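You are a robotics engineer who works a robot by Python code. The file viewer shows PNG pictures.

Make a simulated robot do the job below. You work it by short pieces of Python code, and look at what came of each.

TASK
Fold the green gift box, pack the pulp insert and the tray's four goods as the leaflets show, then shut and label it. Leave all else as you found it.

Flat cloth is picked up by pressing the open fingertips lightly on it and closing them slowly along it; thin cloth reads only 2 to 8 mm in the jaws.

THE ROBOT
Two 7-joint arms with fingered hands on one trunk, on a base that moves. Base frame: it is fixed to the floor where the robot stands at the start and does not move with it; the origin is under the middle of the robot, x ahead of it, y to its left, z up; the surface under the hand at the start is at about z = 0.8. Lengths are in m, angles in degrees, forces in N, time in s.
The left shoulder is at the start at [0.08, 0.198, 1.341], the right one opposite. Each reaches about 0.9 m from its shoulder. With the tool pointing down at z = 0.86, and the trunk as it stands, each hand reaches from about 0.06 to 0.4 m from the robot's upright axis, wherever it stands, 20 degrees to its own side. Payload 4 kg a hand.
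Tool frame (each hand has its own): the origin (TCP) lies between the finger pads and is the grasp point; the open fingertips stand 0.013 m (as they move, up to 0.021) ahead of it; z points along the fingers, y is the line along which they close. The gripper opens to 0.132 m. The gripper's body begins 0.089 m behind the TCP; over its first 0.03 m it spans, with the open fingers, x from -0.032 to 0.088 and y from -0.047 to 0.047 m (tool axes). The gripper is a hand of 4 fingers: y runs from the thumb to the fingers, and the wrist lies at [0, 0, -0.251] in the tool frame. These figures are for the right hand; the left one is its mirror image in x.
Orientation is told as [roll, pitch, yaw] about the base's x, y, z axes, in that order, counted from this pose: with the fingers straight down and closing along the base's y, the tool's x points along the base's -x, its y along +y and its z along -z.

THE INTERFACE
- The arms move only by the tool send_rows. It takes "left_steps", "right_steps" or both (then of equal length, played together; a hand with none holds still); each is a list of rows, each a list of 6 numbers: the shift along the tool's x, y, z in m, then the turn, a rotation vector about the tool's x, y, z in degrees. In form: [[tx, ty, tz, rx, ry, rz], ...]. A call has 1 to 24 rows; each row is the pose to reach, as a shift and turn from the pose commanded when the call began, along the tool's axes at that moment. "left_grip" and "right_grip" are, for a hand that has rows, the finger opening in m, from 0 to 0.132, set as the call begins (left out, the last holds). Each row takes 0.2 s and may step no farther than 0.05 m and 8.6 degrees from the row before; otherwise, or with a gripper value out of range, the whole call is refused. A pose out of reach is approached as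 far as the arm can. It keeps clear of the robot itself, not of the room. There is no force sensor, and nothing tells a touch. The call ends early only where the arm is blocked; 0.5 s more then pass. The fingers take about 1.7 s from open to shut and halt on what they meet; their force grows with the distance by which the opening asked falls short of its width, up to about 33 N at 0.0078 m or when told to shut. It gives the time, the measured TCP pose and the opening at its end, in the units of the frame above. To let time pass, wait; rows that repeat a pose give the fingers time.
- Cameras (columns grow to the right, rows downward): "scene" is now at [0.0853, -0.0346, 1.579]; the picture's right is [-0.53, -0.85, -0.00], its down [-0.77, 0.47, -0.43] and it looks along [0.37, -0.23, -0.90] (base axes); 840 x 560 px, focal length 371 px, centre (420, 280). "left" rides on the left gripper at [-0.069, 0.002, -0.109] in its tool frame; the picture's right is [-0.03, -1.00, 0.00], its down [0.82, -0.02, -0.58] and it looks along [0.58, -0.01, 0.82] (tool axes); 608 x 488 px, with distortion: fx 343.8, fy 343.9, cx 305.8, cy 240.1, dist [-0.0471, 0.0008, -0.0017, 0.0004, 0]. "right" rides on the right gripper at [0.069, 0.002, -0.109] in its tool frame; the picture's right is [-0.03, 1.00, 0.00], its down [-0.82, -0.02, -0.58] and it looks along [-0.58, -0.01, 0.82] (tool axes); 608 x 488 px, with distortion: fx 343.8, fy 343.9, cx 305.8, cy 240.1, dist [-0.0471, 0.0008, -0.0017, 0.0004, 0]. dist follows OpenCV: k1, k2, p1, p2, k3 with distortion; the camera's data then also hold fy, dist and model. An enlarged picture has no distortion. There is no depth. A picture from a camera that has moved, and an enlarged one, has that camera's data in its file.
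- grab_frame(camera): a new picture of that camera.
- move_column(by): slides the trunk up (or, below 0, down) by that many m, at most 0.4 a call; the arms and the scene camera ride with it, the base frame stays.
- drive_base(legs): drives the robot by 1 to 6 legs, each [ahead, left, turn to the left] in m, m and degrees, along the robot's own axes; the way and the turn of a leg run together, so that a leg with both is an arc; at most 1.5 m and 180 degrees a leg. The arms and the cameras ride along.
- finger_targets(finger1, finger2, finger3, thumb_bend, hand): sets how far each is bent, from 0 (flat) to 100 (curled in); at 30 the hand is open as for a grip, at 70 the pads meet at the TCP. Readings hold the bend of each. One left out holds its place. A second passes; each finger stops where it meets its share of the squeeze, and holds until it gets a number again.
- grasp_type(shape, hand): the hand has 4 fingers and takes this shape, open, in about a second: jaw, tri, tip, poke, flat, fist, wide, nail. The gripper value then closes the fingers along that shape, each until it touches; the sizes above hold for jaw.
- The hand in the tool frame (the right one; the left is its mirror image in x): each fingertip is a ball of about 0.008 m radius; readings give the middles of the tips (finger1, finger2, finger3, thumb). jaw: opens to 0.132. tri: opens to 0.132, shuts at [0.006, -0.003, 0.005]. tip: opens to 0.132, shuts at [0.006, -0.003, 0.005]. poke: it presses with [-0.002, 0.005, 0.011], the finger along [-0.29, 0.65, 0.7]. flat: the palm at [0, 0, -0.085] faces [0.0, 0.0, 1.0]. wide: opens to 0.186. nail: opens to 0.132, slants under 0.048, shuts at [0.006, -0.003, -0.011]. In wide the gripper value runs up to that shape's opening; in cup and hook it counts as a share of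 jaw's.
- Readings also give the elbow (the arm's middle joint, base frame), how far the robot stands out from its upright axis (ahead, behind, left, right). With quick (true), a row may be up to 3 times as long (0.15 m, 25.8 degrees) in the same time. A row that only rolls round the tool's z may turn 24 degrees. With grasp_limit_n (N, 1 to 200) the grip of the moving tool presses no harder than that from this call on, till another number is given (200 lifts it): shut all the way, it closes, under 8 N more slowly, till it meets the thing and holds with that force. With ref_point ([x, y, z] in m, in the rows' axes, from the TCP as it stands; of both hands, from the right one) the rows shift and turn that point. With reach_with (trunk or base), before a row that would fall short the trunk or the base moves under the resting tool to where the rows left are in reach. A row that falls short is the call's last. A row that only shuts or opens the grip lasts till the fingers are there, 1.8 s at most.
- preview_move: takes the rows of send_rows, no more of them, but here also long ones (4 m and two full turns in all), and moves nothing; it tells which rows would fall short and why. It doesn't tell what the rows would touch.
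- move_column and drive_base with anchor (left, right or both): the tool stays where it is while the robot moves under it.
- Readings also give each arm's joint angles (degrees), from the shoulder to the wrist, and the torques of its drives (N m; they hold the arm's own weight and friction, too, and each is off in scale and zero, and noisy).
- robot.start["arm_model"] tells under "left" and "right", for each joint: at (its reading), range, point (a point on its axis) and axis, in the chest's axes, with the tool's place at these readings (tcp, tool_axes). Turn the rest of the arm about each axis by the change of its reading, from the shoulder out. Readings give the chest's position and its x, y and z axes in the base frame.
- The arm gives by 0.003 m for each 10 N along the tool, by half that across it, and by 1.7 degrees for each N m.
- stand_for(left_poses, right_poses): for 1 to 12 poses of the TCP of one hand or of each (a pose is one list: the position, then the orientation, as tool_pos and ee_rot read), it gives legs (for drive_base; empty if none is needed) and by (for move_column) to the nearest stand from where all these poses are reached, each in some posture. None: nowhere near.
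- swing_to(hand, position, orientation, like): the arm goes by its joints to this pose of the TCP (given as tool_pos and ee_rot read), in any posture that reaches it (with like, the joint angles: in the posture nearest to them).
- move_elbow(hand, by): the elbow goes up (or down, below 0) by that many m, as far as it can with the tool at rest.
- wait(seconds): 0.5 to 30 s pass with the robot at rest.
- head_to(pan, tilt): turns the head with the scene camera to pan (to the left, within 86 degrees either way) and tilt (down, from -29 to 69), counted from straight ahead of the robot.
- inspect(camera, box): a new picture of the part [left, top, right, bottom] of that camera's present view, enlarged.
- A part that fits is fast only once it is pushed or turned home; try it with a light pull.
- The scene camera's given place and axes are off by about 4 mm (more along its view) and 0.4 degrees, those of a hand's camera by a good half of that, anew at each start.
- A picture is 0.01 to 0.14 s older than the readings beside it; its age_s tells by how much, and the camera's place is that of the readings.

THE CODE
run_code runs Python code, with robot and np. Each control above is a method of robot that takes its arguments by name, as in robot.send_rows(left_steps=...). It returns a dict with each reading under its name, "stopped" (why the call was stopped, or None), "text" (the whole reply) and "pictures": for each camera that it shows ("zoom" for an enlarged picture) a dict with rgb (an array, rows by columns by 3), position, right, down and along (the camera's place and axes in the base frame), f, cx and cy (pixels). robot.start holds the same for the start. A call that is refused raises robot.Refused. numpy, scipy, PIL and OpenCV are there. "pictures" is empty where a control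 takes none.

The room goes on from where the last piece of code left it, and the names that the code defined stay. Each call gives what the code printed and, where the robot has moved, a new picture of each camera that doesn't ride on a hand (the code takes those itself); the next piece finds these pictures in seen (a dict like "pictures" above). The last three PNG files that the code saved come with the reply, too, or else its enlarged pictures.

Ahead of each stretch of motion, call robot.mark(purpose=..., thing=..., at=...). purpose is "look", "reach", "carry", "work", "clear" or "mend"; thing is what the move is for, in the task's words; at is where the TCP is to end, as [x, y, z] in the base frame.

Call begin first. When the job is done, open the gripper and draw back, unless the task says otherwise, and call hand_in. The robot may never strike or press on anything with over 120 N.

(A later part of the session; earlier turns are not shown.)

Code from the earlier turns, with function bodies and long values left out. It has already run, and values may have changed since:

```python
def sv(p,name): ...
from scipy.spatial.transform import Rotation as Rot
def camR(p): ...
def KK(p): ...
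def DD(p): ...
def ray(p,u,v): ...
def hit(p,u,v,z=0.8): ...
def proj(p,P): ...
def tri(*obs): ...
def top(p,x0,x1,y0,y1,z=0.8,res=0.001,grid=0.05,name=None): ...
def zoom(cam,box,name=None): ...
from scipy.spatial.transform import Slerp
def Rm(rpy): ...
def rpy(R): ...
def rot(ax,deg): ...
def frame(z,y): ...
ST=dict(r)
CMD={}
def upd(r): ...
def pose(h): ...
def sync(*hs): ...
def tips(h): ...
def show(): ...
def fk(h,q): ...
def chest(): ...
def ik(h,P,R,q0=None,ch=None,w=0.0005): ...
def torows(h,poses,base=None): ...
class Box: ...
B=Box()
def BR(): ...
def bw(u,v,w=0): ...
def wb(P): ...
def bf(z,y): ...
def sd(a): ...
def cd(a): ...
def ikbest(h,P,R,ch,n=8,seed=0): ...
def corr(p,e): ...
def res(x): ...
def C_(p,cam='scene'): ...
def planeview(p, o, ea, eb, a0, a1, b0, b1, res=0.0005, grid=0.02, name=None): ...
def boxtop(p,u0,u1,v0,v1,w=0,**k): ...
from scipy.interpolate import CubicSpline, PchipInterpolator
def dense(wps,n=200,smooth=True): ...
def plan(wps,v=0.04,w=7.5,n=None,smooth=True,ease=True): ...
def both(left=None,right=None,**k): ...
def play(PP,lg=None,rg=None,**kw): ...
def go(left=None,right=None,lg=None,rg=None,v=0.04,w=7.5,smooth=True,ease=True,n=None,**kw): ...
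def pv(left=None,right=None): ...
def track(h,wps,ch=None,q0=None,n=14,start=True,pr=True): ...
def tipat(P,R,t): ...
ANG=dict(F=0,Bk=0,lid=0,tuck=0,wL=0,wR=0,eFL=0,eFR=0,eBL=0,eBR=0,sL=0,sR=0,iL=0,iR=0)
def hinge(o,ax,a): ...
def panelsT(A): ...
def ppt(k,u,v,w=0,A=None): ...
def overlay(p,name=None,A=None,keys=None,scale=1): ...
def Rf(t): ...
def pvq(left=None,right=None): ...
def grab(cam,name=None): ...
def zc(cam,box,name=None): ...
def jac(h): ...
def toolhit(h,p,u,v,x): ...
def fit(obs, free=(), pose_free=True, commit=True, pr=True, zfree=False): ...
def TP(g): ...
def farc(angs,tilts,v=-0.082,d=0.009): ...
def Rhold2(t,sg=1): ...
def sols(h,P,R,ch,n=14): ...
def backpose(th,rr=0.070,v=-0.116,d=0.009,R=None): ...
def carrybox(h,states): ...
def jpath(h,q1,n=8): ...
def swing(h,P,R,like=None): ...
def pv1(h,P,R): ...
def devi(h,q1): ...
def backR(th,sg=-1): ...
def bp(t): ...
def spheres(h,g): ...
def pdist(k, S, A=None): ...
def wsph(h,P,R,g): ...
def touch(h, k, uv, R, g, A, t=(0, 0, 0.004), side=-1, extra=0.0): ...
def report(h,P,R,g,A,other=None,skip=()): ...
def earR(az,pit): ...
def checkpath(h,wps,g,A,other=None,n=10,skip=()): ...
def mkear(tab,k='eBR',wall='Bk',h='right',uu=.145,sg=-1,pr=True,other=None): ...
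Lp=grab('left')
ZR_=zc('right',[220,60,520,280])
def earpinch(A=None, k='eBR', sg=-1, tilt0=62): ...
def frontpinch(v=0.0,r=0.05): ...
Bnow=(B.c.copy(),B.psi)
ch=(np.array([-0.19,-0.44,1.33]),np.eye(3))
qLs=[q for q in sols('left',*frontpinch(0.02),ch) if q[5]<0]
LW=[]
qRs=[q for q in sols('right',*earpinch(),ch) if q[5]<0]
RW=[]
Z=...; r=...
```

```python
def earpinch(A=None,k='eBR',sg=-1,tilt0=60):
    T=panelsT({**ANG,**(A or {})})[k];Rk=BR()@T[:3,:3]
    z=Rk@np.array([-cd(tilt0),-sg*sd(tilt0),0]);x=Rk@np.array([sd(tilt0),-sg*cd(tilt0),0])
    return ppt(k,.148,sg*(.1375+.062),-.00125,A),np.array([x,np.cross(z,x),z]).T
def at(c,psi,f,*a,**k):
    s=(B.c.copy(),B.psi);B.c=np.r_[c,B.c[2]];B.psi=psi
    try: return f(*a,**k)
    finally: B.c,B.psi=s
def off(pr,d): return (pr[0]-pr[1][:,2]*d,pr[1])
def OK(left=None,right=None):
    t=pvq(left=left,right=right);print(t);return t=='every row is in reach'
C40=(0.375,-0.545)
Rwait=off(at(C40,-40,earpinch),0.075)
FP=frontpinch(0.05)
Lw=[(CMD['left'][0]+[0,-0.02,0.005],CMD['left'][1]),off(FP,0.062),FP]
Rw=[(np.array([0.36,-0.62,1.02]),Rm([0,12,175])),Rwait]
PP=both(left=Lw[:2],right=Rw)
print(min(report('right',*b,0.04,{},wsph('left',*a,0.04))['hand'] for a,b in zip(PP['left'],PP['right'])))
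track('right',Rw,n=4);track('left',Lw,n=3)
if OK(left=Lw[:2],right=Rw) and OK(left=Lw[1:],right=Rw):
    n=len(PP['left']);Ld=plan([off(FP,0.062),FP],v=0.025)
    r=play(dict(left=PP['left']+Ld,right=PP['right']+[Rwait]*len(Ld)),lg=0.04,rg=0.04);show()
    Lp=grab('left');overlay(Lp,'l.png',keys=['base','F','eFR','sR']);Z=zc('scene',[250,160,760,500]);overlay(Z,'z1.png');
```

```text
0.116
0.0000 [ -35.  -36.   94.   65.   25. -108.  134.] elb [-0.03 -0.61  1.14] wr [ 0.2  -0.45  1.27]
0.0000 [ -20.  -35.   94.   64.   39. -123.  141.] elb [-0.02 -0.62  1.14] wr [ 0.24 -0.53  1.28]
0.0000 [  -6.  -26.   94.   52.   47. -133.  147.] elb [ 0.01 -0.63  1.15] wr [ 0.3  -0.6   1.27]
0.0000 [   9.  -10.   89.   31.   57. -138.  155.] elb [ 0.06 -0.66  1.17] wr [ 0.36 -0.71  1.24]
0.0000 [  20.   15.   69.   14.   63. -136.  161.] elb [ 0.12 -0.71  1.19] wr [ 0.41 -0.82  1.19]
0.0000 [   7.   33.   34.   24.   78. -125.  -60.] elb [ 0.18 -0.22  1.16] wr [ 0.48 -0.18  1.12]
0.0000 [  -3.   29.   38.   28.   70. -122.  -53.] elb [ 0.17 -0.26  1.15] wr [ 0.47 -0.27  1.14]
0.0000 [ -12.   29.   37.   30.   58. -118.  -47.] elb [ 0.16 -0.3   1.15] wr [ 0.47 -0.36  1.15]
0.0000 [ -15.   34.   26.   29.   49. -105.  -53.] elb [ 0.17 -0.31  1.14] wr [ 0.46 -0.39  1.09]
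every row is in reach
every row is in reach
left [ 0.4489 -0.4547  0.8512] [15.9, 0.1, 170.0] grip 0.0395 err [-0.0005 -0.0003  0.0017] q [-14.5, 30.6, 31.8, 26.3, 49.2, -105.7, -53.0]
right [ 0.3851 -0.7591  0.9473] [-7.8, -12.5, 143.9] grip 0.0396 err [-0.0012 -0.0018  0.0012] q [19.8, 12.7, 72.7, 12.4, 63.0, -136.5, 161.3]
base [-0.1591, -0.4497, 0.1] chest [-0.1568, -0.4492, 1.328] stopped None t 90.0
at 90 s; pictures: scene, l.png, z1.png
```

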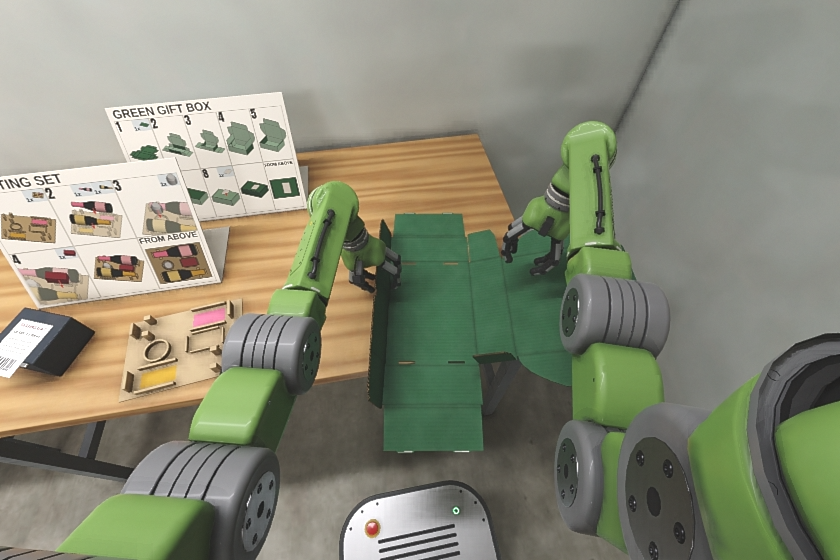

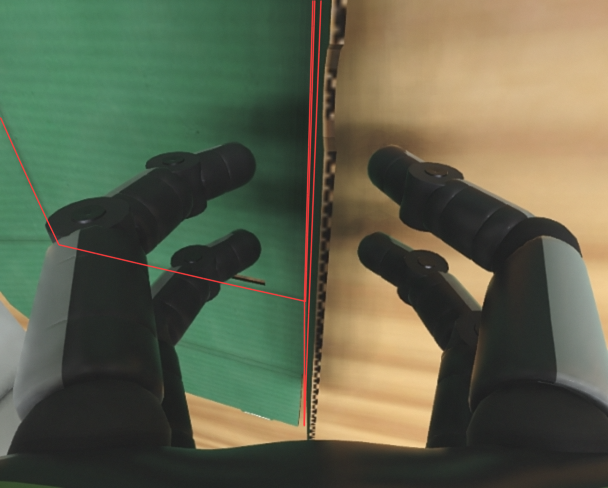

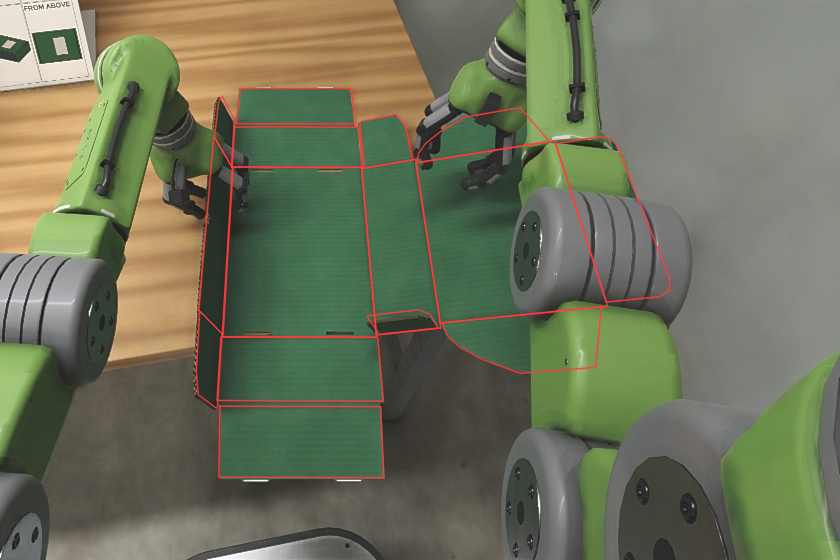

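```python
Lw=carrybox('left',[[0.378,-0.552,-70],[C40[0],C40[1],-40]])
if OK(left=Lw):
    robot.mark(purpose='carry',thing='green gift box',at=list(Lw[-1][0]))
    r=go(left=[CMD['left']],lg=0.0,grasp_limit_n=20)
    r=go(left=Lw,v=0.025,w=6);show()
    B.c=np.r_[C40,.8025];B.psi=-40;ANG['eBR']=78
    Rp=grab('right');overlay(Rp,'r.png');Z=zc('scene',[250,160,760,500]);overlay(Z,'z1.png');
```

```text
every row is in reach
left [ 0.3166 -0.4328  0.8517] [15.9, 0.2, -130.2] grip 0.0 err [-0.0017 -0.0007  0.0022] q [-22.3, -27.0, 69.0, 57.8, 36.3, -101.8, 13.6]
right [ 0.3849 -0.759   0.9472] [-7.8, -12.6, 143.9] grip 0.0396 err [-0.0014 -0.0017  0.0011] q [19.8, 13.1, 72.3, 12.3, 62.9, -136.4, 161.2]
base [-0.1591, -0.4497, 0.1] chest [-0.1589, -0.4476, 1.3279] stopped None t 94.5
at 95 s; pictures: scene, r.png, z1.png
```

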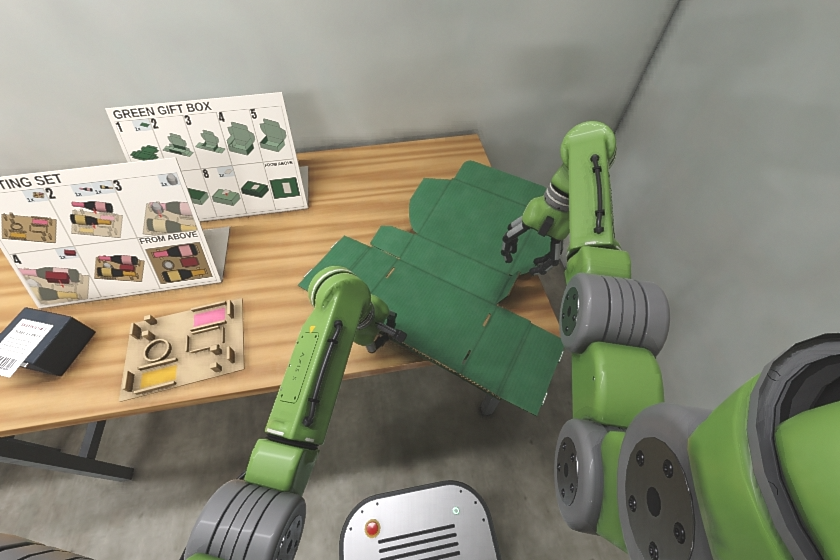

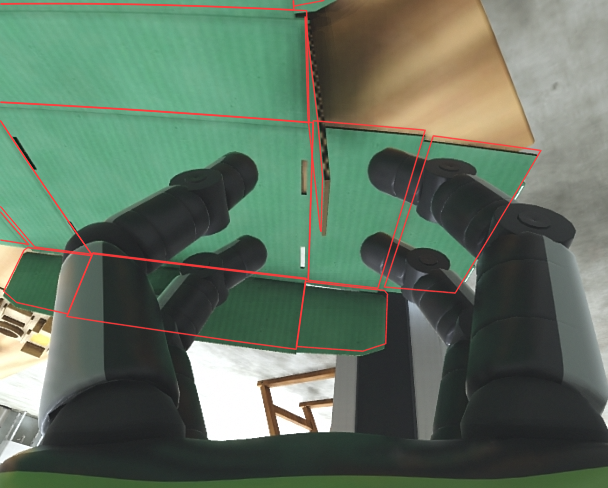

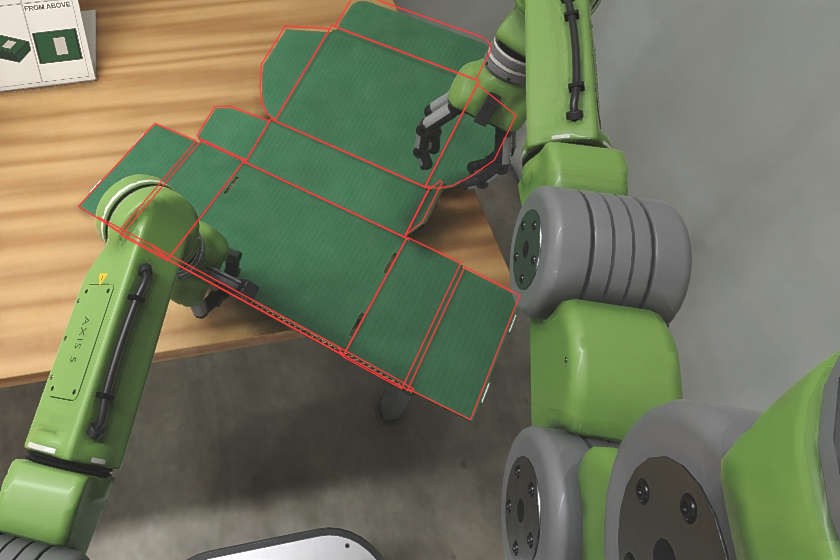

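```python
fit([(Rp,'base',(.073,-.1345),(304,160)),(Rp,'base',(.037,-.1345),(304,194)),(Rp,'iR',(.096,-.3115),(538,154)),(Rp,'eBR',(.106,-.2345),(324,235)),
     (Z,'iL',(.096,.3115),(155,124)),(Z,'iL',(-.096,.3115),(79,206)),(Z,'iR',(-.096,-.3115),(472,418))],free=['eBR'])
EPin=earpinch()
if OK(right=[EPin]):
    robot.mark(purpose='reach',thing='green gift box: back right ear as a handle for the back wall',at=list(EPin[0]))
    r=go(right=[EPin],v=0.025);Rp=grab('right');overlay(Rp,'r1.png')
    r=go(right=[CMD['right']],rg=0.0,grasp_limit_n=200);show();print(ST['right_fingertips'])
    Rp=grab('right');overlay(Rp,'r.png')
```

```text
c [ 0.3733 -0.5444  0.8025] psi -40.1 {'eBR': 77.0} res mm [ 1.1 -3.3  0.7 -3.7  1.8 -1.2  0.1  0.6 -0.9 -1.  -2.1  0.9 -3.1  4.3]
every row is in reach
left [ 0.3168 -0.4326  0.8515] [15.9, 0.2, -130.3] grip 0.0 err [-0.0015 -0.0005  0.002 ] q [-22.2, -26.9, 69.0, 57.7, 36.4, -101.8, 13.5]
right [ 0.3719 -0.7449  0.8742] [-13.1, -12.2, 146.6] grip 0.0 err [-0.0019 -0.0018  0.0015] q [20.9, 6.0, 65.7, 19.7, 59.0, -124.4, 149.2]
base [-0.1591, -0.4497, 0.1] chest [-0.1587, -0.4475, 1.3279] stopped None t 97.8
[[0.0183, 0.0119, 0.0052], [-0.0177, 0.0124, 0.0053], [-0.0179, -0.0083, 0.0044], [0.018, -0.0055, 0.0061]]
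at 98 s; pictures: scene, r1.png, r.png
```

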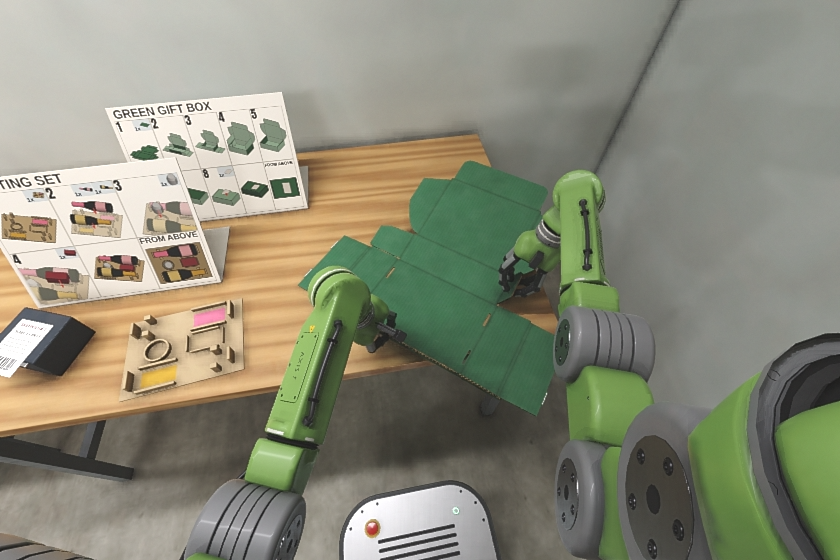

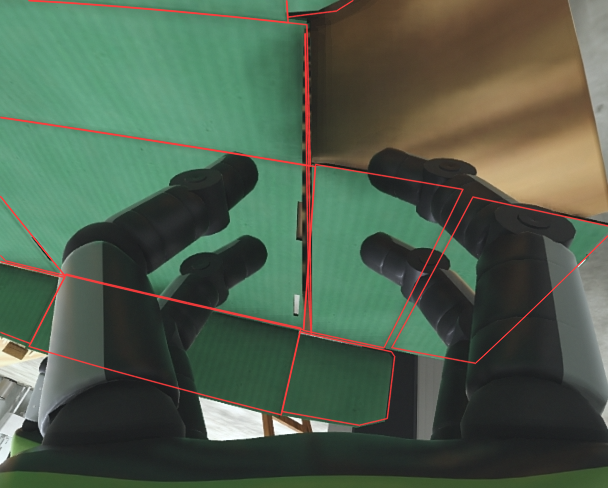

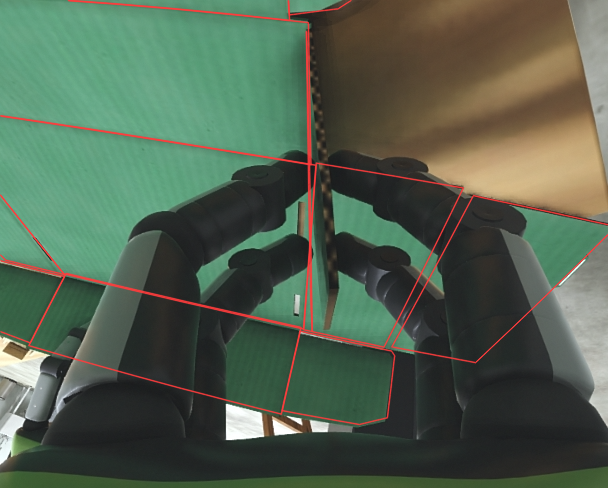

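```python
pl=wb(CMD['left'][0]);Rl=BR().T@CMD['left'][1]
S=np.array([[B.c[0],B.c[1],B.psi,17,77],[.378,-.543,-32,35,80],[.384,-.54,-17,57,84],[.388,-.535,3,77,87],[.39,-.53,25,90,88]])
f=PchipInterpolator([0,.2,.47,.75,1],S)
n=22;wt=np.ones(n);wt[0]=wt[-1]=.5;ts=np.cumsum(wt)/wt.sum()
Lr=[];Rr=[]
for s in f(ts):
    Lr.append(at(s[:2],s[2],lambda:(bw(*pl),BR()@Rl)));Rr.append(at(s[:2],s[2],earpinch,dict(Bk=s[3],eBR=s[4])))
print(max(np.degrees(Rot.from_matrix(a[1].T@b[1]).magnitude()) for a,b in zip(Rr,Rr[1:])))
t=robot.preview_move(left_steps=torows('left',Lr),right_steps=torows('right',Rr))['text'];print(t)
if t.startswith('every row'):
    robot.mark(purpose='work',thing='green gift box: raise the back wall by its ear and turn the box',at=list(Rr[-1][0]))
    r=play(dict(left=Lr,right=Rr));show()
    B.c=np.array([.39,-.53,.8025]);B.psi=25;ANG.update(Bk=90,eBR=88,lid=0)
    Rp=grab('right');overlay(Rp,'r.png');Lp=grab('left');overlay(Lp,'l.png');Z=zc('scene',[220,130,700,450]);overlay(Z,'z1.png');
```

```text
4.8580523334911
every row is in reach
left fingertips at the last pose, as now bent (base frame): [[0.278, -0.546, 0.848], [0.263, -0.513, 0.848], [0.252, -0.518, 0.843], [0.267, -0.552, 0.844]]
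right fingertips at the last pose, as now bent (base frame): [[0.501, -0.646, 0.862], [0.486, -0.654, 0.83], [0.476, -0.636, 0.831], [0.494, -0.63, 0.861]]
left [ 0.2626 -0.5338  0.8495] [16.1, 0.3, -65.2] grip 0.0004 err [-0.0024 -0.0011  0.    ] q [-48.3, -16.4, 73.5, 37.4, 19.6, -109.1, 107.3]
right [ 0.4835 -0.6414  0.8487] [0.3, 59.9, -152.7] grip 0.0 err [-0.0019 -0.0015  0.0012] q [14.6, -10.5, 37.6, 59.9, 65.5, -55.4, 41.0]
base [-0.1591, -0.4497, 0.1] chest [-0.1593, -0.4496, 1.3274] stopped None t 102.8
at 103 s; pictures: scene, r.png, l.png, z1.png
```

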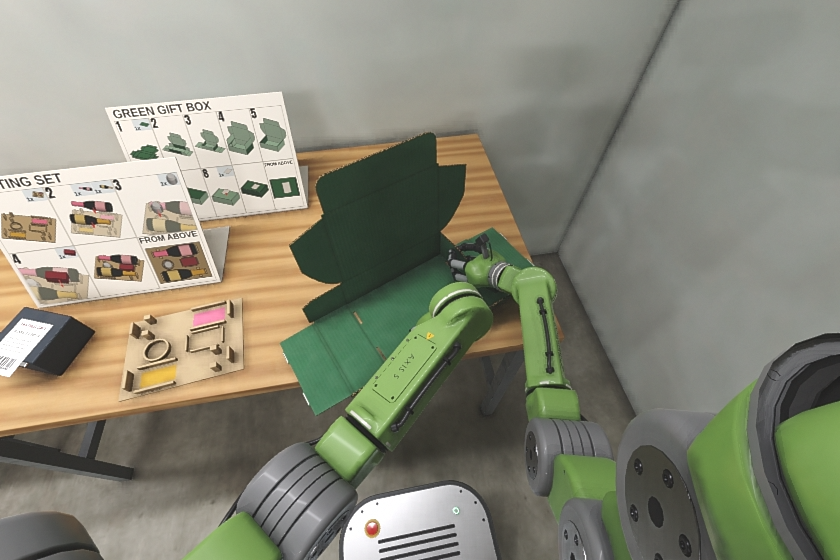

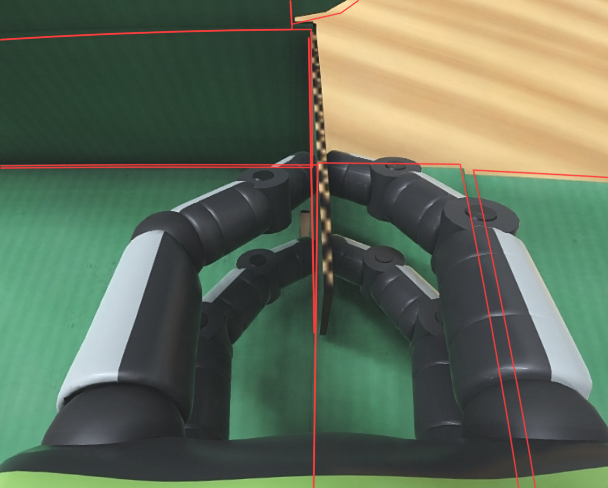

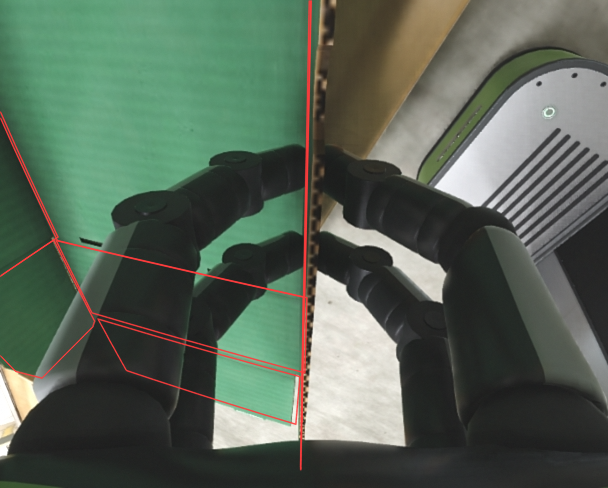

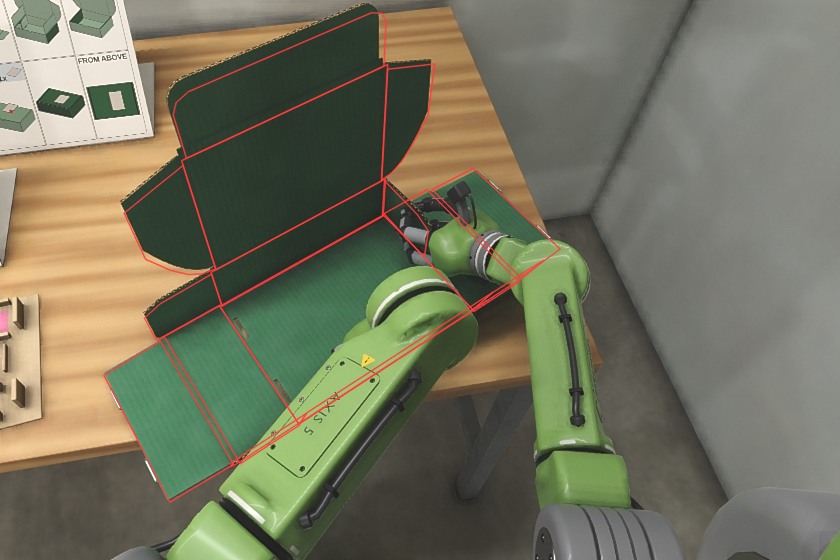

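```python
fit([(Z,'iL',(.096,.3115),(104,375)),(Z,'iL',(-.096,.3115),(169,501)),(Z,'iR',(.096,-.3115),(475,170)),(Z,'lid',(.386,.1305),(179,153)),(Z,'lid',(.386,-.1305),(386,62)),(Z,'wL',(.353,.2035),(120,204)),(Z,'wR',(.353,-.2035),(432,61)),(Z,'eBL',(.167,.2345),(144,313)),
  (Rp,'base',(.073,-.1345),(306,211)),(Rp,'iR',((.0995,-.2305),(.096,-.3115)),(560,179)),(Rp,'lid',((.186,-.1),(.186,0)),(150,32))],free=['Bk','lid'])
ANG['F']=72
gF=0.09
RF=Rhold2(16,-1)
def fear(e,rho):
    A=dict(eFL=e);best=None
    return touch('left','eFL',(-.102-.043,.1375+rho),RF,gF,A,t=(.018*np.sign((RF.T@BR()[:,1])[0])*-1,.053,.005))
FE=[]
for e,rho in[(0,.055),(20,.06),(40,.065),(60,.07),(80,.072),(100,.072),(120,.072),(135,.072)]:
    P,R=fear(e,rho);FE.append((P,R));print(e,wb(P).round(3),report('left',P,R,gF,dict(eFL=e),wsph('right',*pose('right'),0)))
```

```text
c [ 0.3886 -0.5311  0.8025] psi 24.4 {'Bk': 86.0, 'lid': 2.8} res mm [ 0.2 -2.1 -0.6  0.   0.8 -0.7 -0.8  1.1 -1.5 -2.1  1.4  2.4  0.2 -0.3 -0.8  1.4  1.   1.  -0.9 -1.7]
0 [-0.183  0.211  0.025] {'eFL': (0.0, (-0.177, 0.193), 26), 'hand': 0.218}
20 [-0.162  0.217  0.032] {'eFL': (-0.0, (-0.177, 0.199), 26), 'hand': 0.222}
40 [-0.139  0.215  0.039] {'eFL': (-0.0, (-0.177, 0.205), 26), 'hand': 0.218}
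60 [-0.117  0.203  0.047] {'eFL': (0.0, (-0.177, 0.21), 26), 'hand': 0.207}
80 [-0.102  0.181  0.051] {'eFL': (0.0, (-0.177, 0.213), 26), 'hand': 0.187}
100 [-0.098  0.155  0.053] {'eFL': (0.0, (-0.177, 0.213), 26), 'hand': 0.161}
120 [-0.103  0.129  0.051] {'eFL': (0.0, (-0.177, 0.212), 26), 'hand': 0.135}
135 [-0.06   0.166  0.065] {'F': (0.0, (-0.181, 0.148), 37), 'eFL': (0.0, (-0.181, 0.134), 37), 'hand': 0.182}
at 103 s; pictures: none, as the robot has not moved
```

```python
def rotabout(pr,o,ax,deg):
    Rr=rot(ax,deg);return (o+Rr@(pr[0]-o),Rr@pr[1])
Rfree=CMD['right']
Rpress=rotabout(Rfree,bw(.102,0,0),-BR()[:,1],2);Rpress=(Rpress[0]+[0,0,-0.008],Rpress[1])
print(report('right',*Rpress,0,dict(Bk=92)))
nF=BR()@np.array([-sd(72),0,-cd(72)])
pL=CMD['left']
Lw=[off(pL,0.05),(off(FE[0],0.058)[0]+nF*0.012+BR()[:,1]*-0.03,RF),(FE[0][0]+nF*0.012,RF)]
checkpath('left',[pL]+Lw,gF,{},n=9)
tr0=np.array(ST['right_joint torques'])
if OK(left=Lw+FE[1:7]):
    robot.mark(purpose='reach',thing='green gift box: front left ear',at=list(Lw[-1][0]))
    Lr=[pL,pL]+plan([pL]+Lw,v=0.03);Rr=plan([Rfree,Rpress],n=2,ease=False)+[Rpress]*(len(Lr)-2)
    r=play(dict(left=Lr,right=Rr),lg=gF,grasp_limit_n=200);show();print(np.array(ST['right_joint torques'])-tr0,jac('right')[:,2],ST['right_fingertips'])
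    Rp=grab('right');overlay(Rp,'r.png',A=dict(Bk=92));Lp=grab('left');overlay(Lp,'l.png');Z=zc('scene',[220,130,700,450]);overlay(Z,'z1.png',A=dict(Bk=92));
```

```text
{'base': (0.009, (0.037, -0.134), 33), 'F': (0.006, (-0.161, -0.146), 73), 'eBR': (-0.006, (0.154, -0.184), 0), 'eFR': (0.004, (-0.161, -0.146), 73), 'sR': (0.009, (0.037, -0.144), 22)}
0 [-0.113  0.05   0.047] {}
1 [-0.122  0.048  0.088] {}
2 [-0.135  0.056  0.095] {}
3 [-0.158  0.081  0.093] {}
4 [-0.185  0.117  0.09 ] {}
5 [-0.205  0.153  0.085] {}
6 [-0.211  0.179  0.078] {}
7 [-0.203  0.195  0.058] {}
8 [-0.194  0.211  0.022] {'eFL': (0.012, (-0.184, 0.192), 27)}
every row is in reach
left [ 0.1239 -0.4192  0.8248] [16.3, 0.1, -65.8] grip 0.0876 err [-0.001   0.0005  0.0008] q [-54.7, -58.8, 74.9, 76.8, 19.2, -109.1, 113.4]
right [ 0.4821 -0.641   0.8431] [1.1, 62.5, -151.9] grip 0.0 err [-0.0019 -0.0005  0.0057] q [15.4, -11.2, 38.6, 56.6, 70.7, -52.8, 33.9]
base [-0.1592, -0.4497, 0.1] chest [-0.1615, -0.4481, 1.3244] stopped None t 106.6
[-0.31 -2.63 -3.84 -3.1  -1.06 -0.66  0.09] [0.0006 0.5431 0.5754 0.4658 0.1486 0.1094 0.    ] [[0.0185, 0.0085, 0.0029], [-0.0182, 0.0085, 0.0043], [-0.0178, -0.0028, 0.0034], [0.0178, -0.0029, 0.0043]]
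at 107 s; pictures: scene, r.png, l.png, z1.png
```

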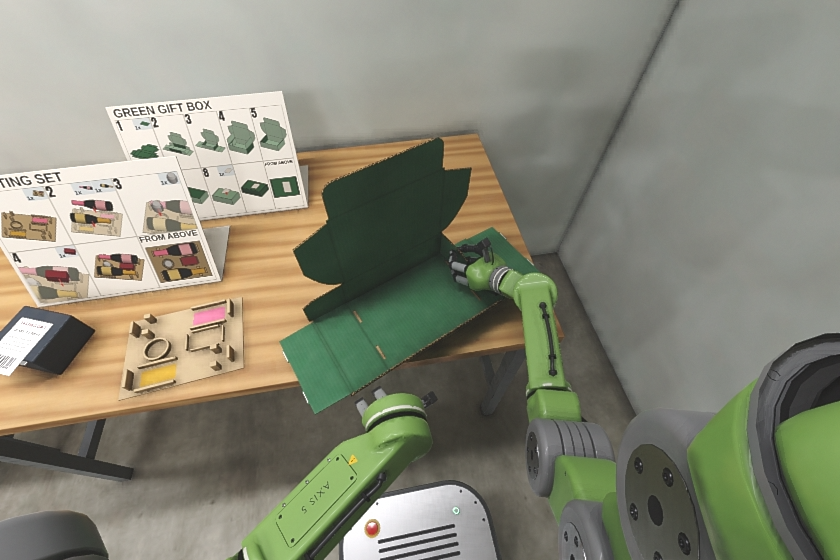

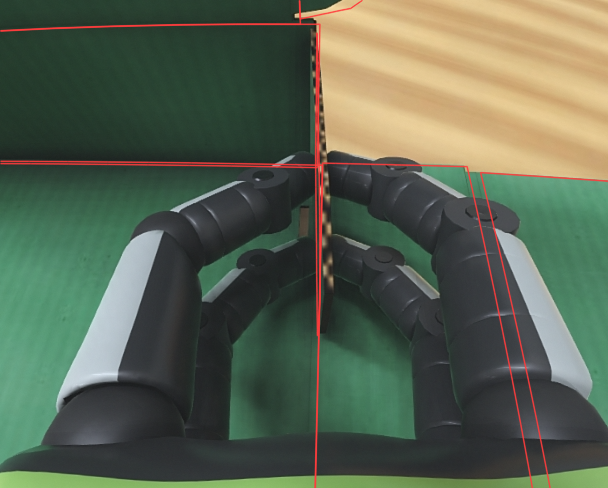

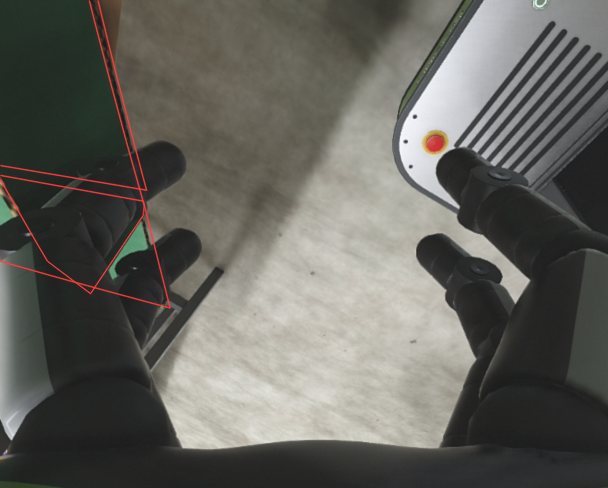

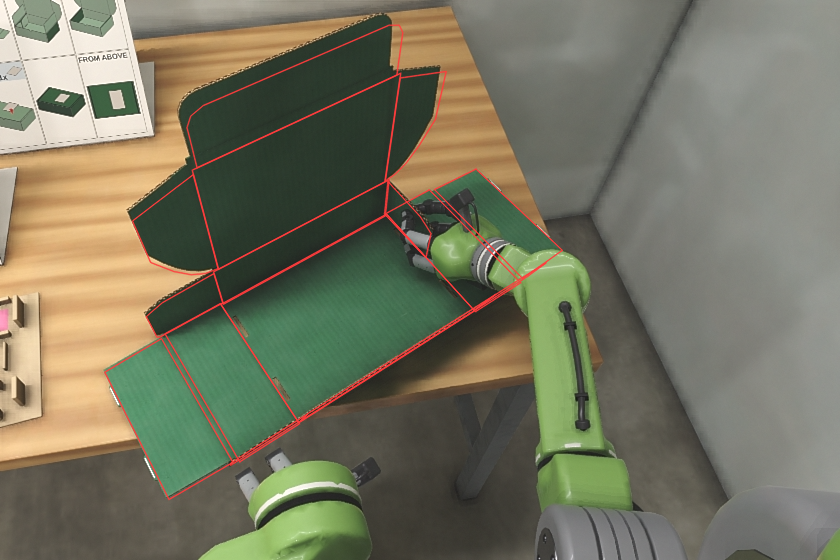

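```python
Rpress=(Rpress[0]+[0,0,-0.004],Rpress[1])
def fsq(g,v,side='left',R=None):
    return ppt('F',-.102-.049,v,-.00125+g/2-.0015),(RF if R is None else R)
sq=[fsq(.078,.116),fsq(.064,.104),fsq(.05,.096),fsq(.036,.091),fsq(.024,.088),fsq(.024,.088)]
print(wb(FE[6][0]),[wb(s[0]).round(3) for s in sq])
robot.mark(purpose='work',thing='green gift box: fold the front left ear in',at=list(sq[-1][0]))
Lr=plan([CMD['left']]+FE[:7],v=0.022)
r=play(dict(left=Lr,right=[Rpress]*len(Lr)));Lp=grab('left');overlay(Lp,'l1.png',A=dict(eFL=120),keys=['base','F','eFL','sL'])
if not r['stopped']: r=play(dict(left=sq),lg=0.024)
show();print(np.array(ST['right_joint torques'])-tr0)
Lp=grab('left');overlay(Lp,'l.png',A=dict(eFL=163),keys=['base','F','eFL','sL']);Z=zc('scene',[220,130,700,450]);overlay(Z,'z1.png',A=dict(Bk=91,lid=0,eFL=163));
```

```text
[-0.1032  0.1288  0.051 ] [array([-0.082,  0.116,  0.057]), array([-0.088,  0.104,  0.055]), array([-0.095,  0.096,  0.053]), array([-0.102,  0.091,  0.051]), array([-0.107,  0.088,  0.049]), array([-0.107,  0.088,  0.049])]
left [ 0.2523 -0.4964  0.8509] [16.4, 0.2, -65.9] grip 0.0257 err [-0.0021 -0.001  -0.0004] q [-45.8, -24.5, 72.5, 50.7, 22.0, -113.5, 105.4]
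right [ 0.4838 -0.6416  0.8444] [1.0, 62.8, -152.1] grip 0.0 err [-0.0002 -0.0011  0.011 ] q [15.3, -11.3, 39.0, 56.8, 70.4, -52.9, 34.5]
base [-0.1591, -0.4497, 0.1] chest [-0.1619, -0.4483, 1.3206] stopped None t 110.6
[ 0.52 -5.98 -7.31 -5.91 -2.06 -1.25 -0.03]
at 111 s; pictures: scene, l1.png, l.png, z1.png
```

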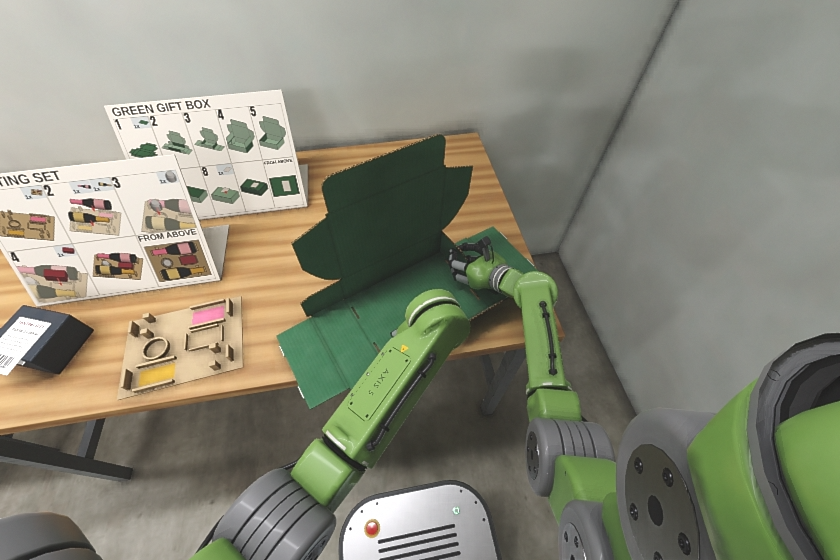

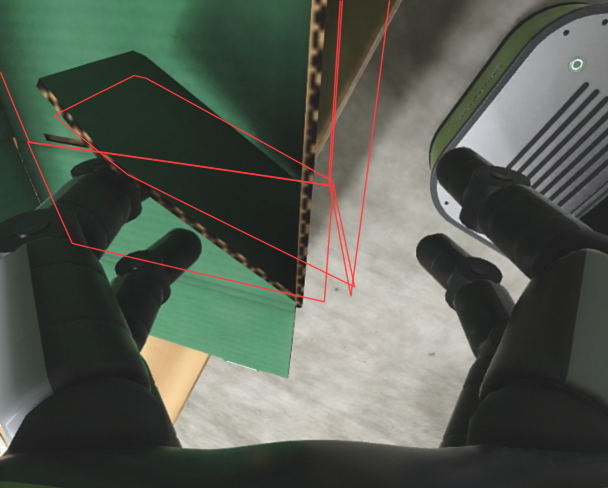

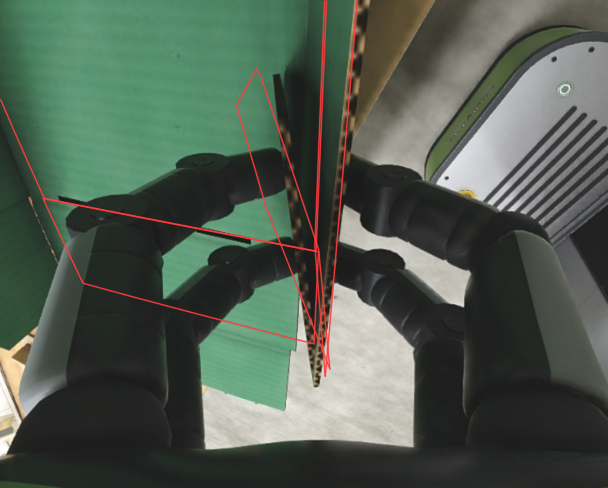

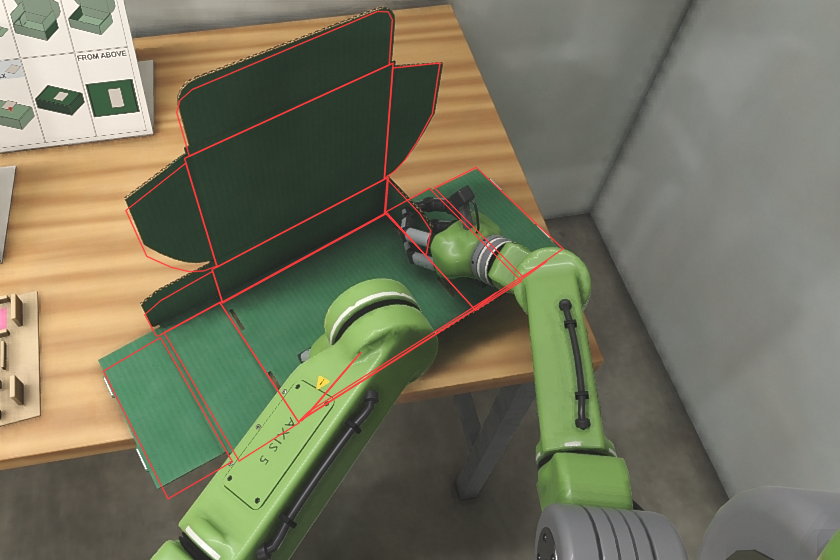

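```python
ANG.update(Bk=91,lid=0)
def fitZ(Z,IBL,IFL,IBR,lidL,lidR,wL,wR,extra=[],free=('Bk','lid')):
    o=[(Z,k,m,p) for k,m,p in[('iL',(.096,.3115),IBL),('iL',(-.096,.3115),IFL),('iR',(.096,-.3115),IBR),('lid',(.386,.1305),lidL),('lid',(.386,-.1305),lidR),('wL',(.353,.2035),wL),('wR',(.353,-.2035),wR)] if p]
    fit(o+extra,free=list(free))
fitZ(Z,(98,361),(157,488),(478,168),(184,148),(393,62),(125,200),(442,63),[(Z,'eBL',(.167,.2345),(142,302))])
ANG.update(eFL=82)
def earRL(az,pit,roll=0):
    # left hand, pointing to -v; az>0 turns it to point toward the front (-u); camera toward the front at roll 0
    z=np.array([-sd(az)*cd(pit),-cd(az)*cd(pit),sd(pit)]);x=np.array([cd(az),-sd(az),0]);return BR()@np.array([x,np.cross(z,x),z]).T@rot('z',roll)
OR=wsph('right',*pose('right'),0);BE=[]
for e,az,pit,rho in[(0,0,-42,.07),(22,-3,-42,.072),(45,-6,-45,.074),(70,-10,-50,.074),(95,-16,-54,.074),(120,-24,-56,.074),(142,-32,-56,.074),(160,-38,-55,.074)]:
    A=dict(eBL=e);P,R=touch('left','eBL',(.102+.047,.1375+rho),earRL(az,pit),0,A);BE.append((P,R));print(e,wb(P).round(3),report('left',P,R,0,A,OR))
```

```text
c [ 0.3943 -0.5278  0.8025] psi 22.4 {'Bk': 88.6, 'lid': 3.6} res mm [ 2.8 -2.3  1.2 -0.7  1.4  0.  -2.1  3.   1.1 -0.7 -2.4  0.5 -0.6 -1.1 -1.5  1.2]
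0 [0.134 0.21  0.048] {'eBL': (-0.0, (0.177, 0.21), 25), 'hand': 0.31}
22 [0.103 0.218 0.049] {'eBL': (0.0, (0.169, 0.216), 24), 'hand': 0.307}
45 [0.069 0.211 0.05 ] {'eBL': (0.0, (0.152, 0.22), 22), 'hand': 0.293}
70 [0.041 0.187 0.051] {'eBL': (0.0, (0.169, 0.226), 24), 'hand': 0.262}
95 [0.027 0.152 0.051] {'eBL': (-0.0, (0.169, 0.229), 24), 'hand': 0.223}
120 [0.029 0.118 0.051] {'eBL': (0.0, (0.178, 0.195), 3), 'eFL': (0.002, (-0.136, 0.249), 39), 'hand': 0.187}
142 [0.039 0.095 0.051] {'eBL': (0.0, (0.178, 0.197), 3), 'eFL': (0.003, (-0.166, 0.25), 42), 'hand': 0.163}
160 [0.053 0.078 0.05 ] {'eBL': (0.0, (0.178, 0.199), 3), 'hand': 0.149}
at 111 s; pictures: none, as the robot has not moved
```

```python
RF=Rhold2(16,-1)
rel=[fear(e,rho) for e,rho in[(112,.072),(90,.072),(68,.072)]]
rel=[fsq(.05,.10)]+rel
Rmid=Slerp([0,1],Rot.from_matrix([RF,BE[0][1]]))
trans=[(bw(-0.085,0.235,0.085),Rmid(0.15).as_matrix()),(bw(-0.01,0.272,0.105),Rmid(0.5).as_matrix()),(bw(0.075,0.285,0.075),Rmid(0.9).as_matrix()),(bw(0.138,0.27,0.055),BE[0][1]),(BE[0][0]+BR()[:,0]*0.012,BE[0][1])]
checkpath('left',[rel[-1]]+trans[:2],0.07,{},n=5);checkpath('left',trans[1:],0.02,{},n=7)
track('left',rel+trans+BE[:6],n=8)
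if OK(left=rel+trans+BE[:6]):
    robot.mark(purpose='clear',thing='green gift box: front left ear',at=list(rel[-1][0]))
    r=go(left=rel,lg=gF,v=0.02,ease=False)
    Lp=grab('left');overlay(Lp,'l1.png',keys=['base','F','eFL','sL'])
    robot.mark(purpose='reach',thing='green gift box: back left ear',at=list(trans[-1][0]))
    r=go(left=trans,lg=0.0,v=0.035);show()
    Lp=grab('left');overlay(Lp,'l.png');Z=zc('scene',[220,130,700,450]);overlay(Z,'z1.png');
```

```text
0 [-0.109  0.195  0.049] {}
1 [-0.093  0.224  0.077] {}
2 [-0.073  0.247  0.092] {}
3 [-0.045  0.263  0.101] {}
4 [-0.01   0.272  0.105] {}
0 [-0.01   0.272  0.105] {}
1 [0.01  0.282 0.097] {}
2 [0.036 0.286 0.088] {}
3 [0.065 0.286 0.078] {}
4 [0.101 0.281 0.066] {}
5 [0.14  0.269 0.055] {}
6 [0.146 0.21  0.048] {}
0.0000 [ -45.  -24.   72.   50.   22. -114.  105.] elb [-0.03 -0.31  1.08] wr [ 0.19 -0.52  1.09]
0.0000 [ -35.  -47.   75.   72.   23. -111.   92.] elb [-0.09 -0.24  1.08] wr [ 0.16 -0.42  1.09]
0.0000 [ -19.  -58.   71.   93.   27. -101.   55.] elb [-0.15 -0.23  1.08] wr [ 0.14 -0.32  1.12]
0.0000 [  6. -52.  66.  93.  48. -99.   9.] elb [-0.14 -0.25  1.06] wr [ 0.16 -0.22  1.12]
0.0000 [  21.  -34.   61.   78.   72. -108.  -23.] elb [-0.07 -0.24  1.05] wr [ 0.21 -0.13  1.09]
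0.0000 [  25.   -6.   47.   54.   84. -114.  -46.] elb [ 0.02 -0.2   1.05] wr [ 0.3  -0.07  1.04]
0.0000 [  17.    8.   36.   45.   80. -103.  -55.] elb [ 0.08 -0.2   1.06] wr [ 0.37 -0.11  1.02]
0.0000 [  9. -19.  48.  69.  68. -99. -38.] elb [-0.03 -0.24  1.03] wr [ 0.28 -0.19  1.04]
0.0000 [-10. -20.  51.  71.  44. -87.  -9.] elb [-0.03 -0.26  1.04] wr [ 0.27 -0.31  1.06]
every row is in reach
STOPPED stopped in row 8 (left hand): the arm was blocked (arm near the robot's body); the commanded pose is now the measured one
clock: 115.6
left_tool_pos: [0.2619, -0.2989, 0.9054]
left_ee_rot: [28.3, -6.4, -103.3]
left_grip_width: 0.0438
left_shape: jaw
left_bend: [59.0, 58.0, 58.0, 56.0]
left_fingertips: [[-0.0184, 0.0275, 0.0049], [0.0177, 0.0294, 0.0048], [0.018, -0.0292, 0.005], [-0.0186, -0.0309, 0.0054]]
left_joint angles: [0.8, -54.3, 65.5, 97.5, 42.7, -98.9, 18.8]
left_joint torques: [0.04, 3.31, 9.56, 8.03, -0.07, 0.56, 0.15]
left_elbow: [-0.1526, -0.2507, 1.0634]
right_tool_pos: [0.4845, -0.6416, 0.8458]
right_ee_rot: [1.3, 62.6, -151.5]
right_grip_width: 0.0
right_shape: jaw
right_bend: [71.0, 71.0, 72.0, 
left [ 0.2619 -0.2989  0.9054] [28.3, -6.4, -103.3] grip 0.0438 err [0. 0. 0.] q [0.8, -54.3, 65.5, 97.5, 42.7, -98.9, 18.8]
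right [ 0.4845 -0.6416  0.8458] [1.3, 62.6, -151.5] grip 0.0 err [ 0.0005 -0.0011  0.0124] q [15.1, -12.8, 42.6, 54.6, 70.3, -52.7, 34.2]
base [-0.1591, -0.4497, 0.1] chest [-0.161, -0.4471, 1.3161] stopped stopped in row 8 (left hand): the arm was blocked (arm near the robot's body); the commanded pose is now the measured one t 115.6
at 117 s; pictures: scene, l1.png, l.png, z1.png
```

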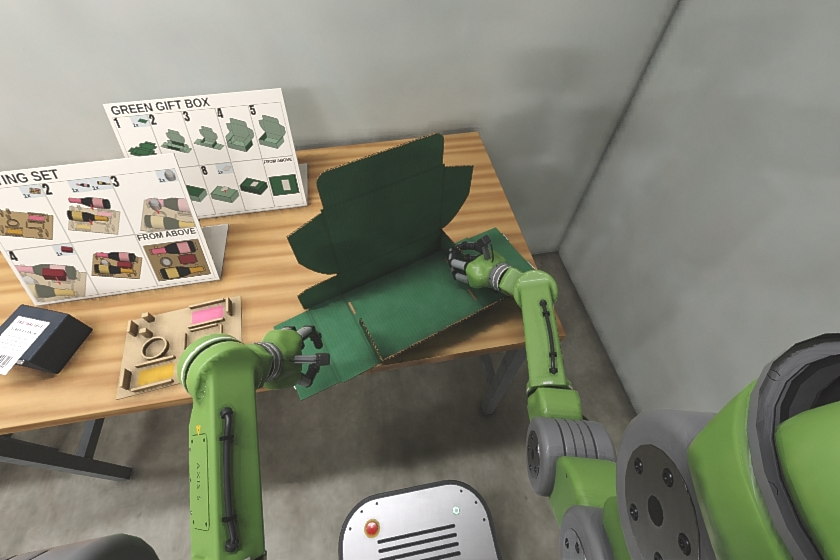

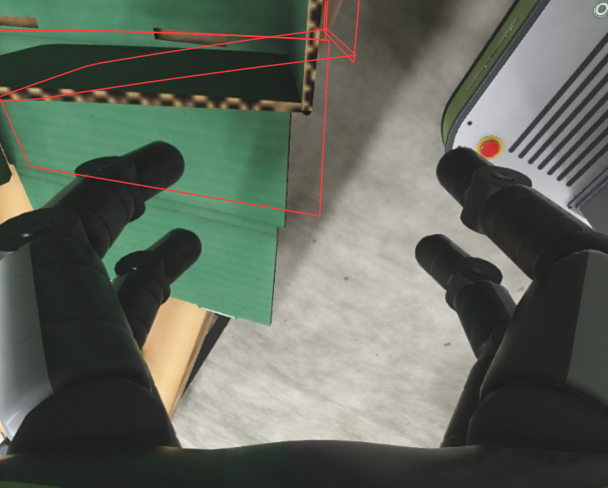

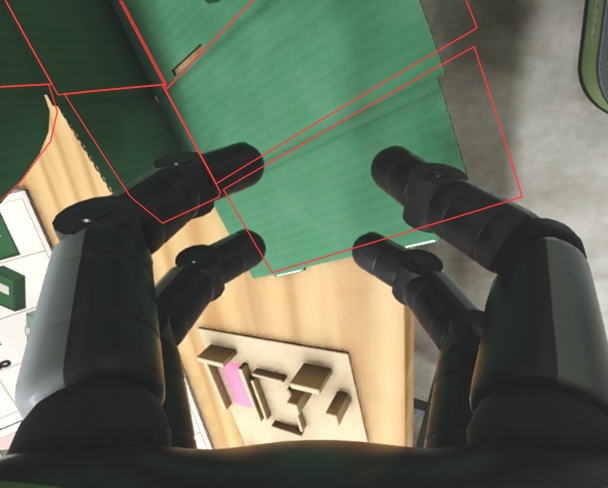

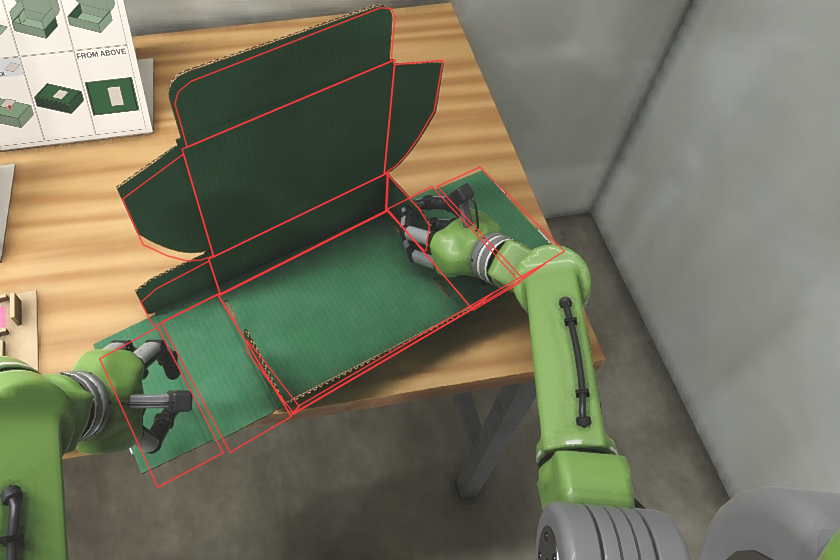

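```python
print(np.array(ST['right_joint torques'])-tr0)
robot.mark(purpose='reach',thing='green gift box: back left ear',at=list(trans[-1][0]))
r=upd(robot.drive_base(legs=[[-0.11,0.02,0]],anchor='both'));show();print([l for l in r['text'].split('\n') if 'reach' in l or 'short' in l]);print(np.array(ST['right_joint torques'])-tr0)
Z=zc('scene',[220,110,660,404],'z1.png');Lp=grab('left','l.png');Rp=grab('right','r.png')
```

```text
[ 0.28  0.29 -1.08 -0.83 -0.31 -0.12 -0.03]
left [ 0.2622 -0.2989  0.9055] [28.4, -6.3, -103.4] grip 0.0 err [0.0003 0.     0.0001] q [-2.9, -30.2, 65.8, 74.2, 41.2, -99.3, 22.5]
right [ 0.485  -0.6413  0.8455] [1.4, 62.7, -151.6] grip 0.0 err [ 0.001  -0.0008  0.0121] q [14.0, 19.7, 24.3, 33.0, 75.3, -47.1, 24.0]
base [-0.2688, -0.427, 0.4] chest [-0.2693, -0.4287, 1.3177] stopped None t 120.0
[]
[ 0.5   3.89 -1.32 -1.76 -0.85 -0.37  0.01]
at 120 s; pictures: scene, z1.png, l.png, r.png
```

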